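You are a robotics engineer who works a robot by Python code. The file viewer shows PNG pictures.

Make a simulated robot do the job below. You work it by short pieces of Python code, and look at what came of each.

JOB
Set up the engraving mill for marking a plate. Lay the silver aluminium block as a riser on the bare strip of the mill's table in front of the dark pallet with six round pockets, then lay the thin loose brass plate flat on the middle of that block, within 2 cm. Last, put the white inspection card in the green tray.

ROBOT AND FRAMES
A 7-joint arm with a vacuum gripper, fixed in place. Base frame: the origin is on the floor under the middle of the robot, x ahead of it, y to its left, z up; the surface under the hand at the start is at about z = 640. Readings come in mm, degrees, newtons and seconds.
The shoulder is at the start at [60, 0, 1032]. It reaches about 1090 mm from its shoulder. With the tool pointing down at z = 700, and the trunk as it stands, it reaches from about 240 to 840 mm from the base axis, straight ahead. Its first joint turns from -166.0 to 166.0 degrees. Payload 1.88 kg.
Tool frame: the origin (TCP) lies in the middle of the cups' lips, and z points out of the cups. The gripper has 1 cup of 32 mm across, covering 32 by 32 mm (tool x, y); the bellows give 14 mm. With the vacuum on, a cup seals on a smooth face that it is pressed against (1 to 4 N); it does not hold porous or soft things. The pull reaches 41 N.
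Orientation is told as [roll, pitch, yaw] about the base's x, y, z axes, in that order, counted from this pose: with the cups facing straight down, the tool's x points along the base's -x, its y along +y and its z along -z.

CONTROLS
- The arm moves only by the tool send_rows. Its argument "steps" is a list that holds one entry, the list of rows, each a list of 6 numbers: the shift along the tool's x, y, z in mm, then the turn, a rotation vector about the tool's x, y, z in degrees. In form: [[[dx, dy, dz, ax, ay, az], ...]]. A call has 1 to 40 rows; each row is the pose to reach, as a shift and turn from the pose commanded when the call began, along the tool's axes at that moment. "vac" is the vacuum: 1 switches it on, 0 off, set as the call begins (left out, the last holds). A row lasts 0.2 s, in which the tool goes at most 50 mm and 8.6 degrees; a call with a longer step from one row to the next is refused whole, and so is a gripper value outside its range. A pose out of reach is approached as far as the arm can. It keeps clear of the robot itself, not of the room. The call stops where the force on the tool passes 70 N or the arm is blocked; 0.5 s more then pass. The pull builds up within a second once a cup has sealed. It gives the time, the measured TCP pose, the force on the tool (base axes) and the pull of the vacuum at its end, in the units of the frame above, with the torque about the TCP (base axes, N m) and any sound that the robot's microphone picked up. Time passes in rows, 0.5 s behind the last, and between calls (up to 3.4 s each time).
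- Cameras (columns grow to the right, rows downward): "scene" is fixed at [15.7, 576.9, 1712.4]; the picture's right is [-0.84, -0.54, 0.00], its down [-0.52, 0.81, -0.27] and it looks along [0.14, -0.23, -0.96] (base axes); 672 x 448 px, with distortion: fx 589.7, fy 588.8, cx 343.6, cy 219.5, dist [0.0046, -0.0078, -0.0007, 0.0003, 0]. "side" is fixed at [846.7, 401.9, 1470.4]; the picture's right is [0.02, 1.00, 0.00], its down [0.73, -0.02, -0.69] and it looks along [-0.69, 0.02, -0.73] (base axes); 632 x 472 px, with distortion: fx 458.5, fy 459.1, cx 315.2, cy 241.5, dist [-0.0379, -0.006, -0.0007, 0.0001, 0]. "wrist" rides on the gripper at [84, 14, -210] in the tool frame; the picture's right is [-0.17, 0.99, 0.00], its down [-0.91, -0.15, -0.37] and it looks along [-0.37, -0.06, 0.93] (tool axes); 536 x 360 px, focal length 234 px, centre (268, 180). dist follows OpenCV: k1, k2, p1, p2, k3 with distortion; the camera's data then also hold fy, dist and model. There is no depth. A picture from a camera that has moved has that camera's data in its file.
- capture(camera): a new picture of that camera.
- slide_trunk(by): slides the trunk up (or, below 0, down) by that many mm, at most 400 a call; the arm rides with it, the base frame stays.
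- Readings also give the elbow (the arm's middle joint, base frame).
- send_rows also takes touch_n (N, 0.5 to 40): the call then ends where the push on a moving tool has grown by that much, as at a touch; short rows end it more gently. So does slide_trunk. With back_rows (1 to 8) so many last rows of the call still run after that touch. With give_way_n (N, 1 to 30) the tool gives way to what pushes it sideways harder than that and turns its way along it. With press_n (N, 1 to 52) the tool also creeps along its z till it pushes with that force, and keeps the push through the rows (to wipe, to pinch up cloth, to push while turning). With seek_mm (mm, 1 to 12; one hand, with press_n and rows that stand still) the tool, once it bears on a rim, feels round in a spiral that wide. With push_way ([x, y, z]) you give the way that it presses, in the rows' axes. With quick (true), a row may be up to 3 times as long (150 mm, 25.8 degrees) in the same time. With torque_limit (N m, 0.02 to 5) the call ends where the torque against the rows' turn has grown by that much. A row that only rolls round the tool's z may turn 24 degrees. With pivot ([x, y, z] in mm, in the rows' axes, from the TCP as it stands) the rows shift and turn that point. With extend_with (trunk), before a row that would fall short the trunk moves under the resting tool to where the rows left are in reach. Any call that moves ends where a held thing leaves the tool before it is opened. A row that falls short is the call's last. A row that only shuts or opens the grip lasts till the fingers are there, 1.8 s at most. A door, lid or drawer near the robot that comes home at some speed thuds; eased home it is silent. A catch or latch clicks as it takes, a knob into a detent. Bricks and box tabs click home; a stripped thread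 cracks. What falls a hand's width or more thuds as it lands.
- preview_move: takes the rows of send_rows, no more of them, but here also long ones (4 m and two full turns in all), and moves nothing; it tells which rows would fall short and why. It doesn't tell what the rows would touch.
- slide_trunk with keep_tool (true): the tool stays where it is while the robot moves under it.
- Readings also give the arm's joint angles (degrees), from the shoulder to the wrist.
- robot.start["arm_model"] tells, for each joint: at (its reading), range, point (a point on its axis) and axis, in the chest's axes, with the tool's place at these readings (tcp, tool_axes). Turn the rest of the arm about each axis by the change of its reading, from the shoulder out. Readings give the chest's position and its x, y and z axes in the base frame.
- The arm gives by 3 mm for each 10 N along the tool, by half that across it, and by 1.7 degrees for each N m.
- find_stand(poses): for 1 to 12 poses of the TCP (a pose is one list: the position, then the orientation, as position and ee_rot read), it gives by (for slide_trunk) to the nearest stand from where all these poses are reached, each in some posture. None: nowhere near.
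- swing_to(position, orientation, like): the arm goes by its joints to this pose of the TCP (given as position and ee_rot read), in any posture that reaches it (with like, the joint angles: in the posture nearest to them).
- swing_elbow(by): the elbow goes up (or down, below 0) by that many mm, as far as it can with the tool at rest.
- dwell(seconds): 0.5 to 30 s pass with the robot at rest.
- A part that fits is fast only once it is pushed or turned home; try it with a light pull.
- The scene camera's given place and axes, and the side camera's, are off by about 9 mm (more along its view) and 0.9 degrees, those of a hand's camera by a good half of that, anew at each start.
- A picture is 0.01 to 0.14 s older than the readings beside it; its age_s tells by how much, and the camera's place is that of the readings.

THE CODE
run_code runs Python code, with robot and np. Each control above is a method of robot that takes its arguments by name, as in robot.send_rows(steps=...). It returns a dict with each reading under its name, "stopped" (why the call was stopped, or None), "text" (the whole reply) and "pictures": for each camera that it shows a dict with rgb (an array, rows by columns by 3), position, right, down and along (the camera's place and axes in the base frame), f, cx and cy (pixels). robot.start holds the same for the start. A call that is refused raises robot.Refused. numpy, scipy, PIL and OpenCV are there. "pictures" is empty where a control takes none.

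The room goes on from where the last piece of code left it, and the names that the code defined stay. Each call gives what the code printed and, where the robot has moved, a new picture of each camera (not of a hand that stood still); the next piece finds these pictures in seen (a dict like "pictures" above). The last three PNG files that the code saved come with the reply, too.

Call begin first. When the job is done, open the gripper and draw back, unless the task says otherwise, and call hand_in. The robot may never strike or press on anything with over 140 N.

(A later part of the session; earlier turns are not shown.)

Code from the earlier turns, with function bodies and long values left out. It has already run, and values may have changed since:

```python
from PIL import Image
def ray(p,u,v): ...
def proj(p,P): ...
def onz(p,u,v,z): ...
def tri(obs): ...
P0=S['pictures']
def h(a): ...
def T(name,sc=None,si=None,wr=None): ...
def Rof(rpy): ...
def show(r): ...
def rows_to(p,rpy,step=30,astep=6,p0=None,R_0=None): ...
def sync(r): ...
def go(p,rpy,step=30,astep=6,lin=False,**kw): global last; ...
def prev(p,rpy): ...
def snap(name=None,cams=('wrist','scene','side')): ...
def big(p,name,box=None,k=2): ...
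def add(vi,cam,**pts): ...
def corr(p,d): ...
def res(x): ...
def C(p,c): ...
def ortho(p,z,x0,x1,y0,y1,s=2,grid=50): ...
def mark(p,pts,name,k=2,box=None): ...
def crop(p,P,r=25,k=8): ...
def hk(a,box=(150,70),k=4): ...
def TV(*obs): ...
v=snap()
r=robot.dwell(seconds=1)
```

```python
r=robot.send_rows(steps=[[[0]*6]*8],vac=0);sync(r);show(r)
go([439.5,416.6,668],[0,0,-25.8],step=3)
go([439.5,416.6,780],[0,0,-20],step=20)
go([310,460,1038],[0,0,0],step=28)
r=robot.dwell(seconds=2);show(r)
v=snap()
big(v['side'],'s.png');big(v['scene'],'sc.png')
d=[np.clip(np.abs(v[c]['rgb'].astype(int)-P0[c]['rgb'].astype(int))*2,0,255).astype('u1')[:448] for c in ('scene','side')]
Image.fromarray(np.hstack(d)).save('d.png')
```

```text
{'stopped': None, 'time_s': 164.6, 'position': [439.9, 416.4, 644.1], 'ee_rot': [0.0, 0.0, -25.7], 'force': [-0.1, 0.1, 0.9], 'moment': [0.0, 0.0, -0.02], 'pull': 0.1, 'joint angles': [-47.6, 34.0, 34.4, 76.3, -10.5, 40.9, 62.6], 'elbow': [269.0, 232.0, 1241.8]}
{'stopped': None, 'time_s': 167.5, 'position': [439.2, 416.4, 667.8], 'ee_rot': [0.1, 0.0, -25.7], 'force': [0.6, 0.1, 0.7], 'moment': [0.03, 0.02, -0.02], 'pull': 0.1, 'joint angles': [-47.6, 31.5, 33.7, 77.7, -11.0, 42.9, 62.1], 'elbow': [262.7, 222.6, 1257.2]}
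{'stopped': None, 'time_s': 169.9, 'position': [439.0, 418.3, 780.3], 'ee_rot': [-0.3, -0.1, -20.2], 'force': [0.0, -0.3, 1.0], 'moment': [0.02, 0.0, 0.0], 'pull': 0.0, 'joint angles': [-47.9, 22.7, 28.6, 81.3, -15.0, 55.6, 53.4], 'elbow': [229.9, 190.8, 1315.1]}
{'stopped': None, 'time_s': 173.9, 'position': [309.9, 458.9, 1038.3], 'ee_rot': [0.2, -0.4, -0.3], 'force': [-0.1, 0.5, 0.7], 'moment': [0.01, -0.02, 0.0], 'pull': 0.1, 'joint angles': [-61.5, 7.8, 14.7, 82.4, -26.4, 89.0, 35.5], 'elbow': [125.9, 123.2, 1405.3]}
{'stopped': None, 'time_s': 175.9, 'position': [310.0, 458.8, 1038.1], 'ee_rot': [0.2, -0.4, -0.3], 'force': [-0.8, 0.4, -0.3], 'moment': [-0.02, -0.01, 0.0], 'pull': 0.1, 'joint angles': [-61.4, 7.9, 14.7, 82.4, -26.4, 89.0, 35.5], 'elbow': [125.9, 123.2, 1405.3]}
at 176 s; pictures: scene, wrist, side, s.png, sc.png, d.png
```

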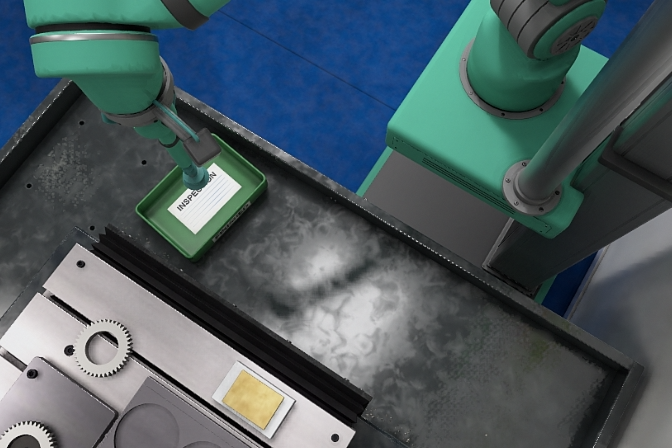

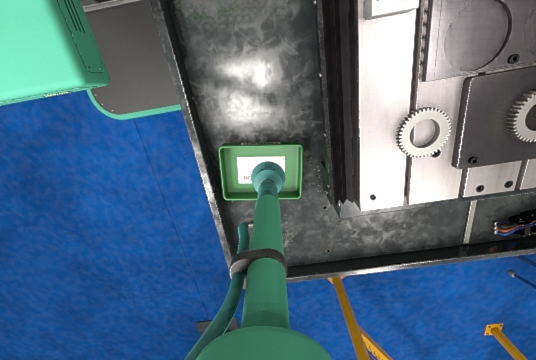

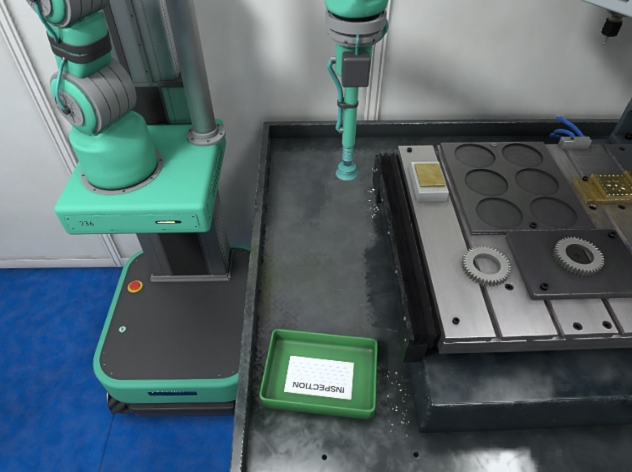

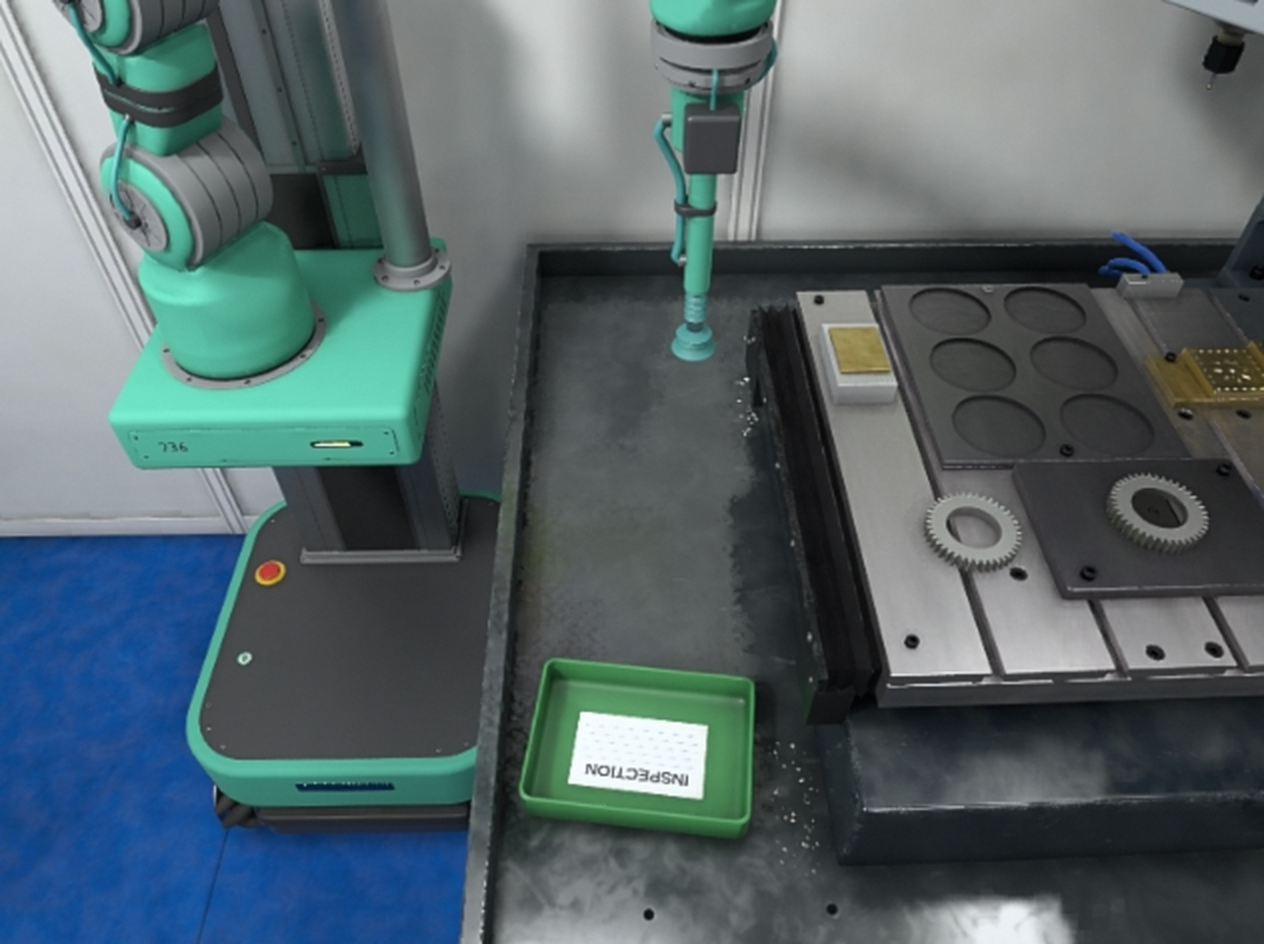

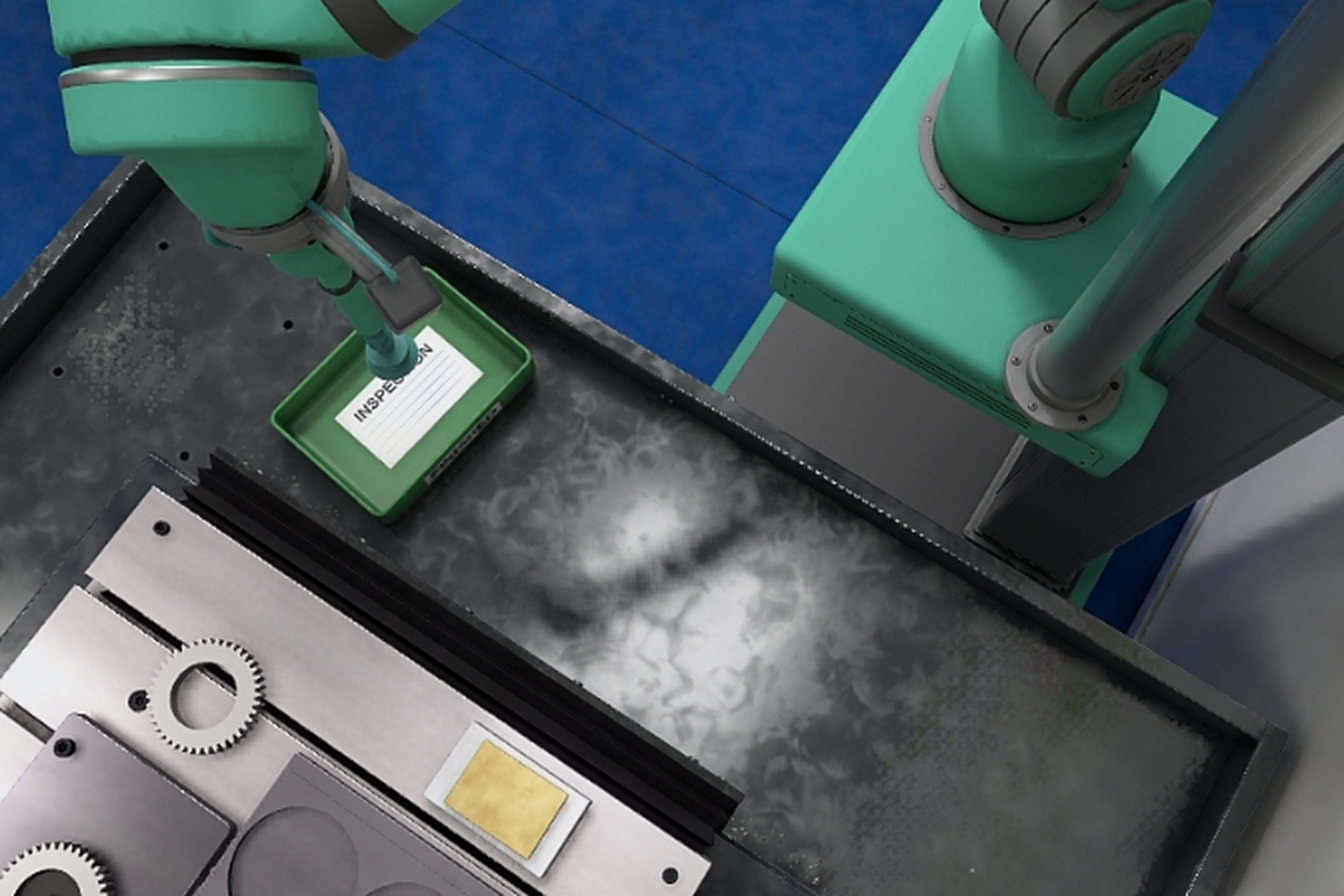

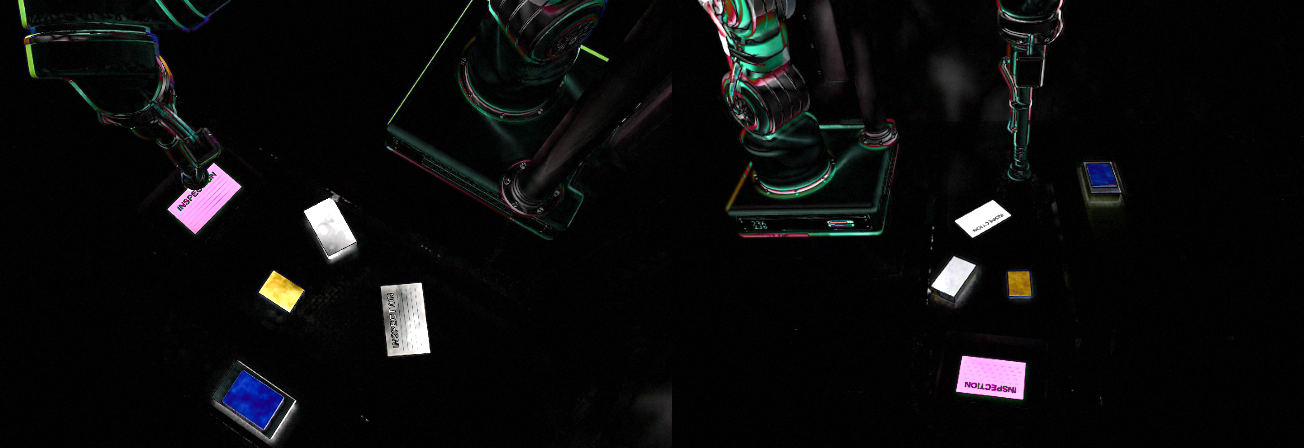

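Request:
hand_in()

```text
Handed in.
```

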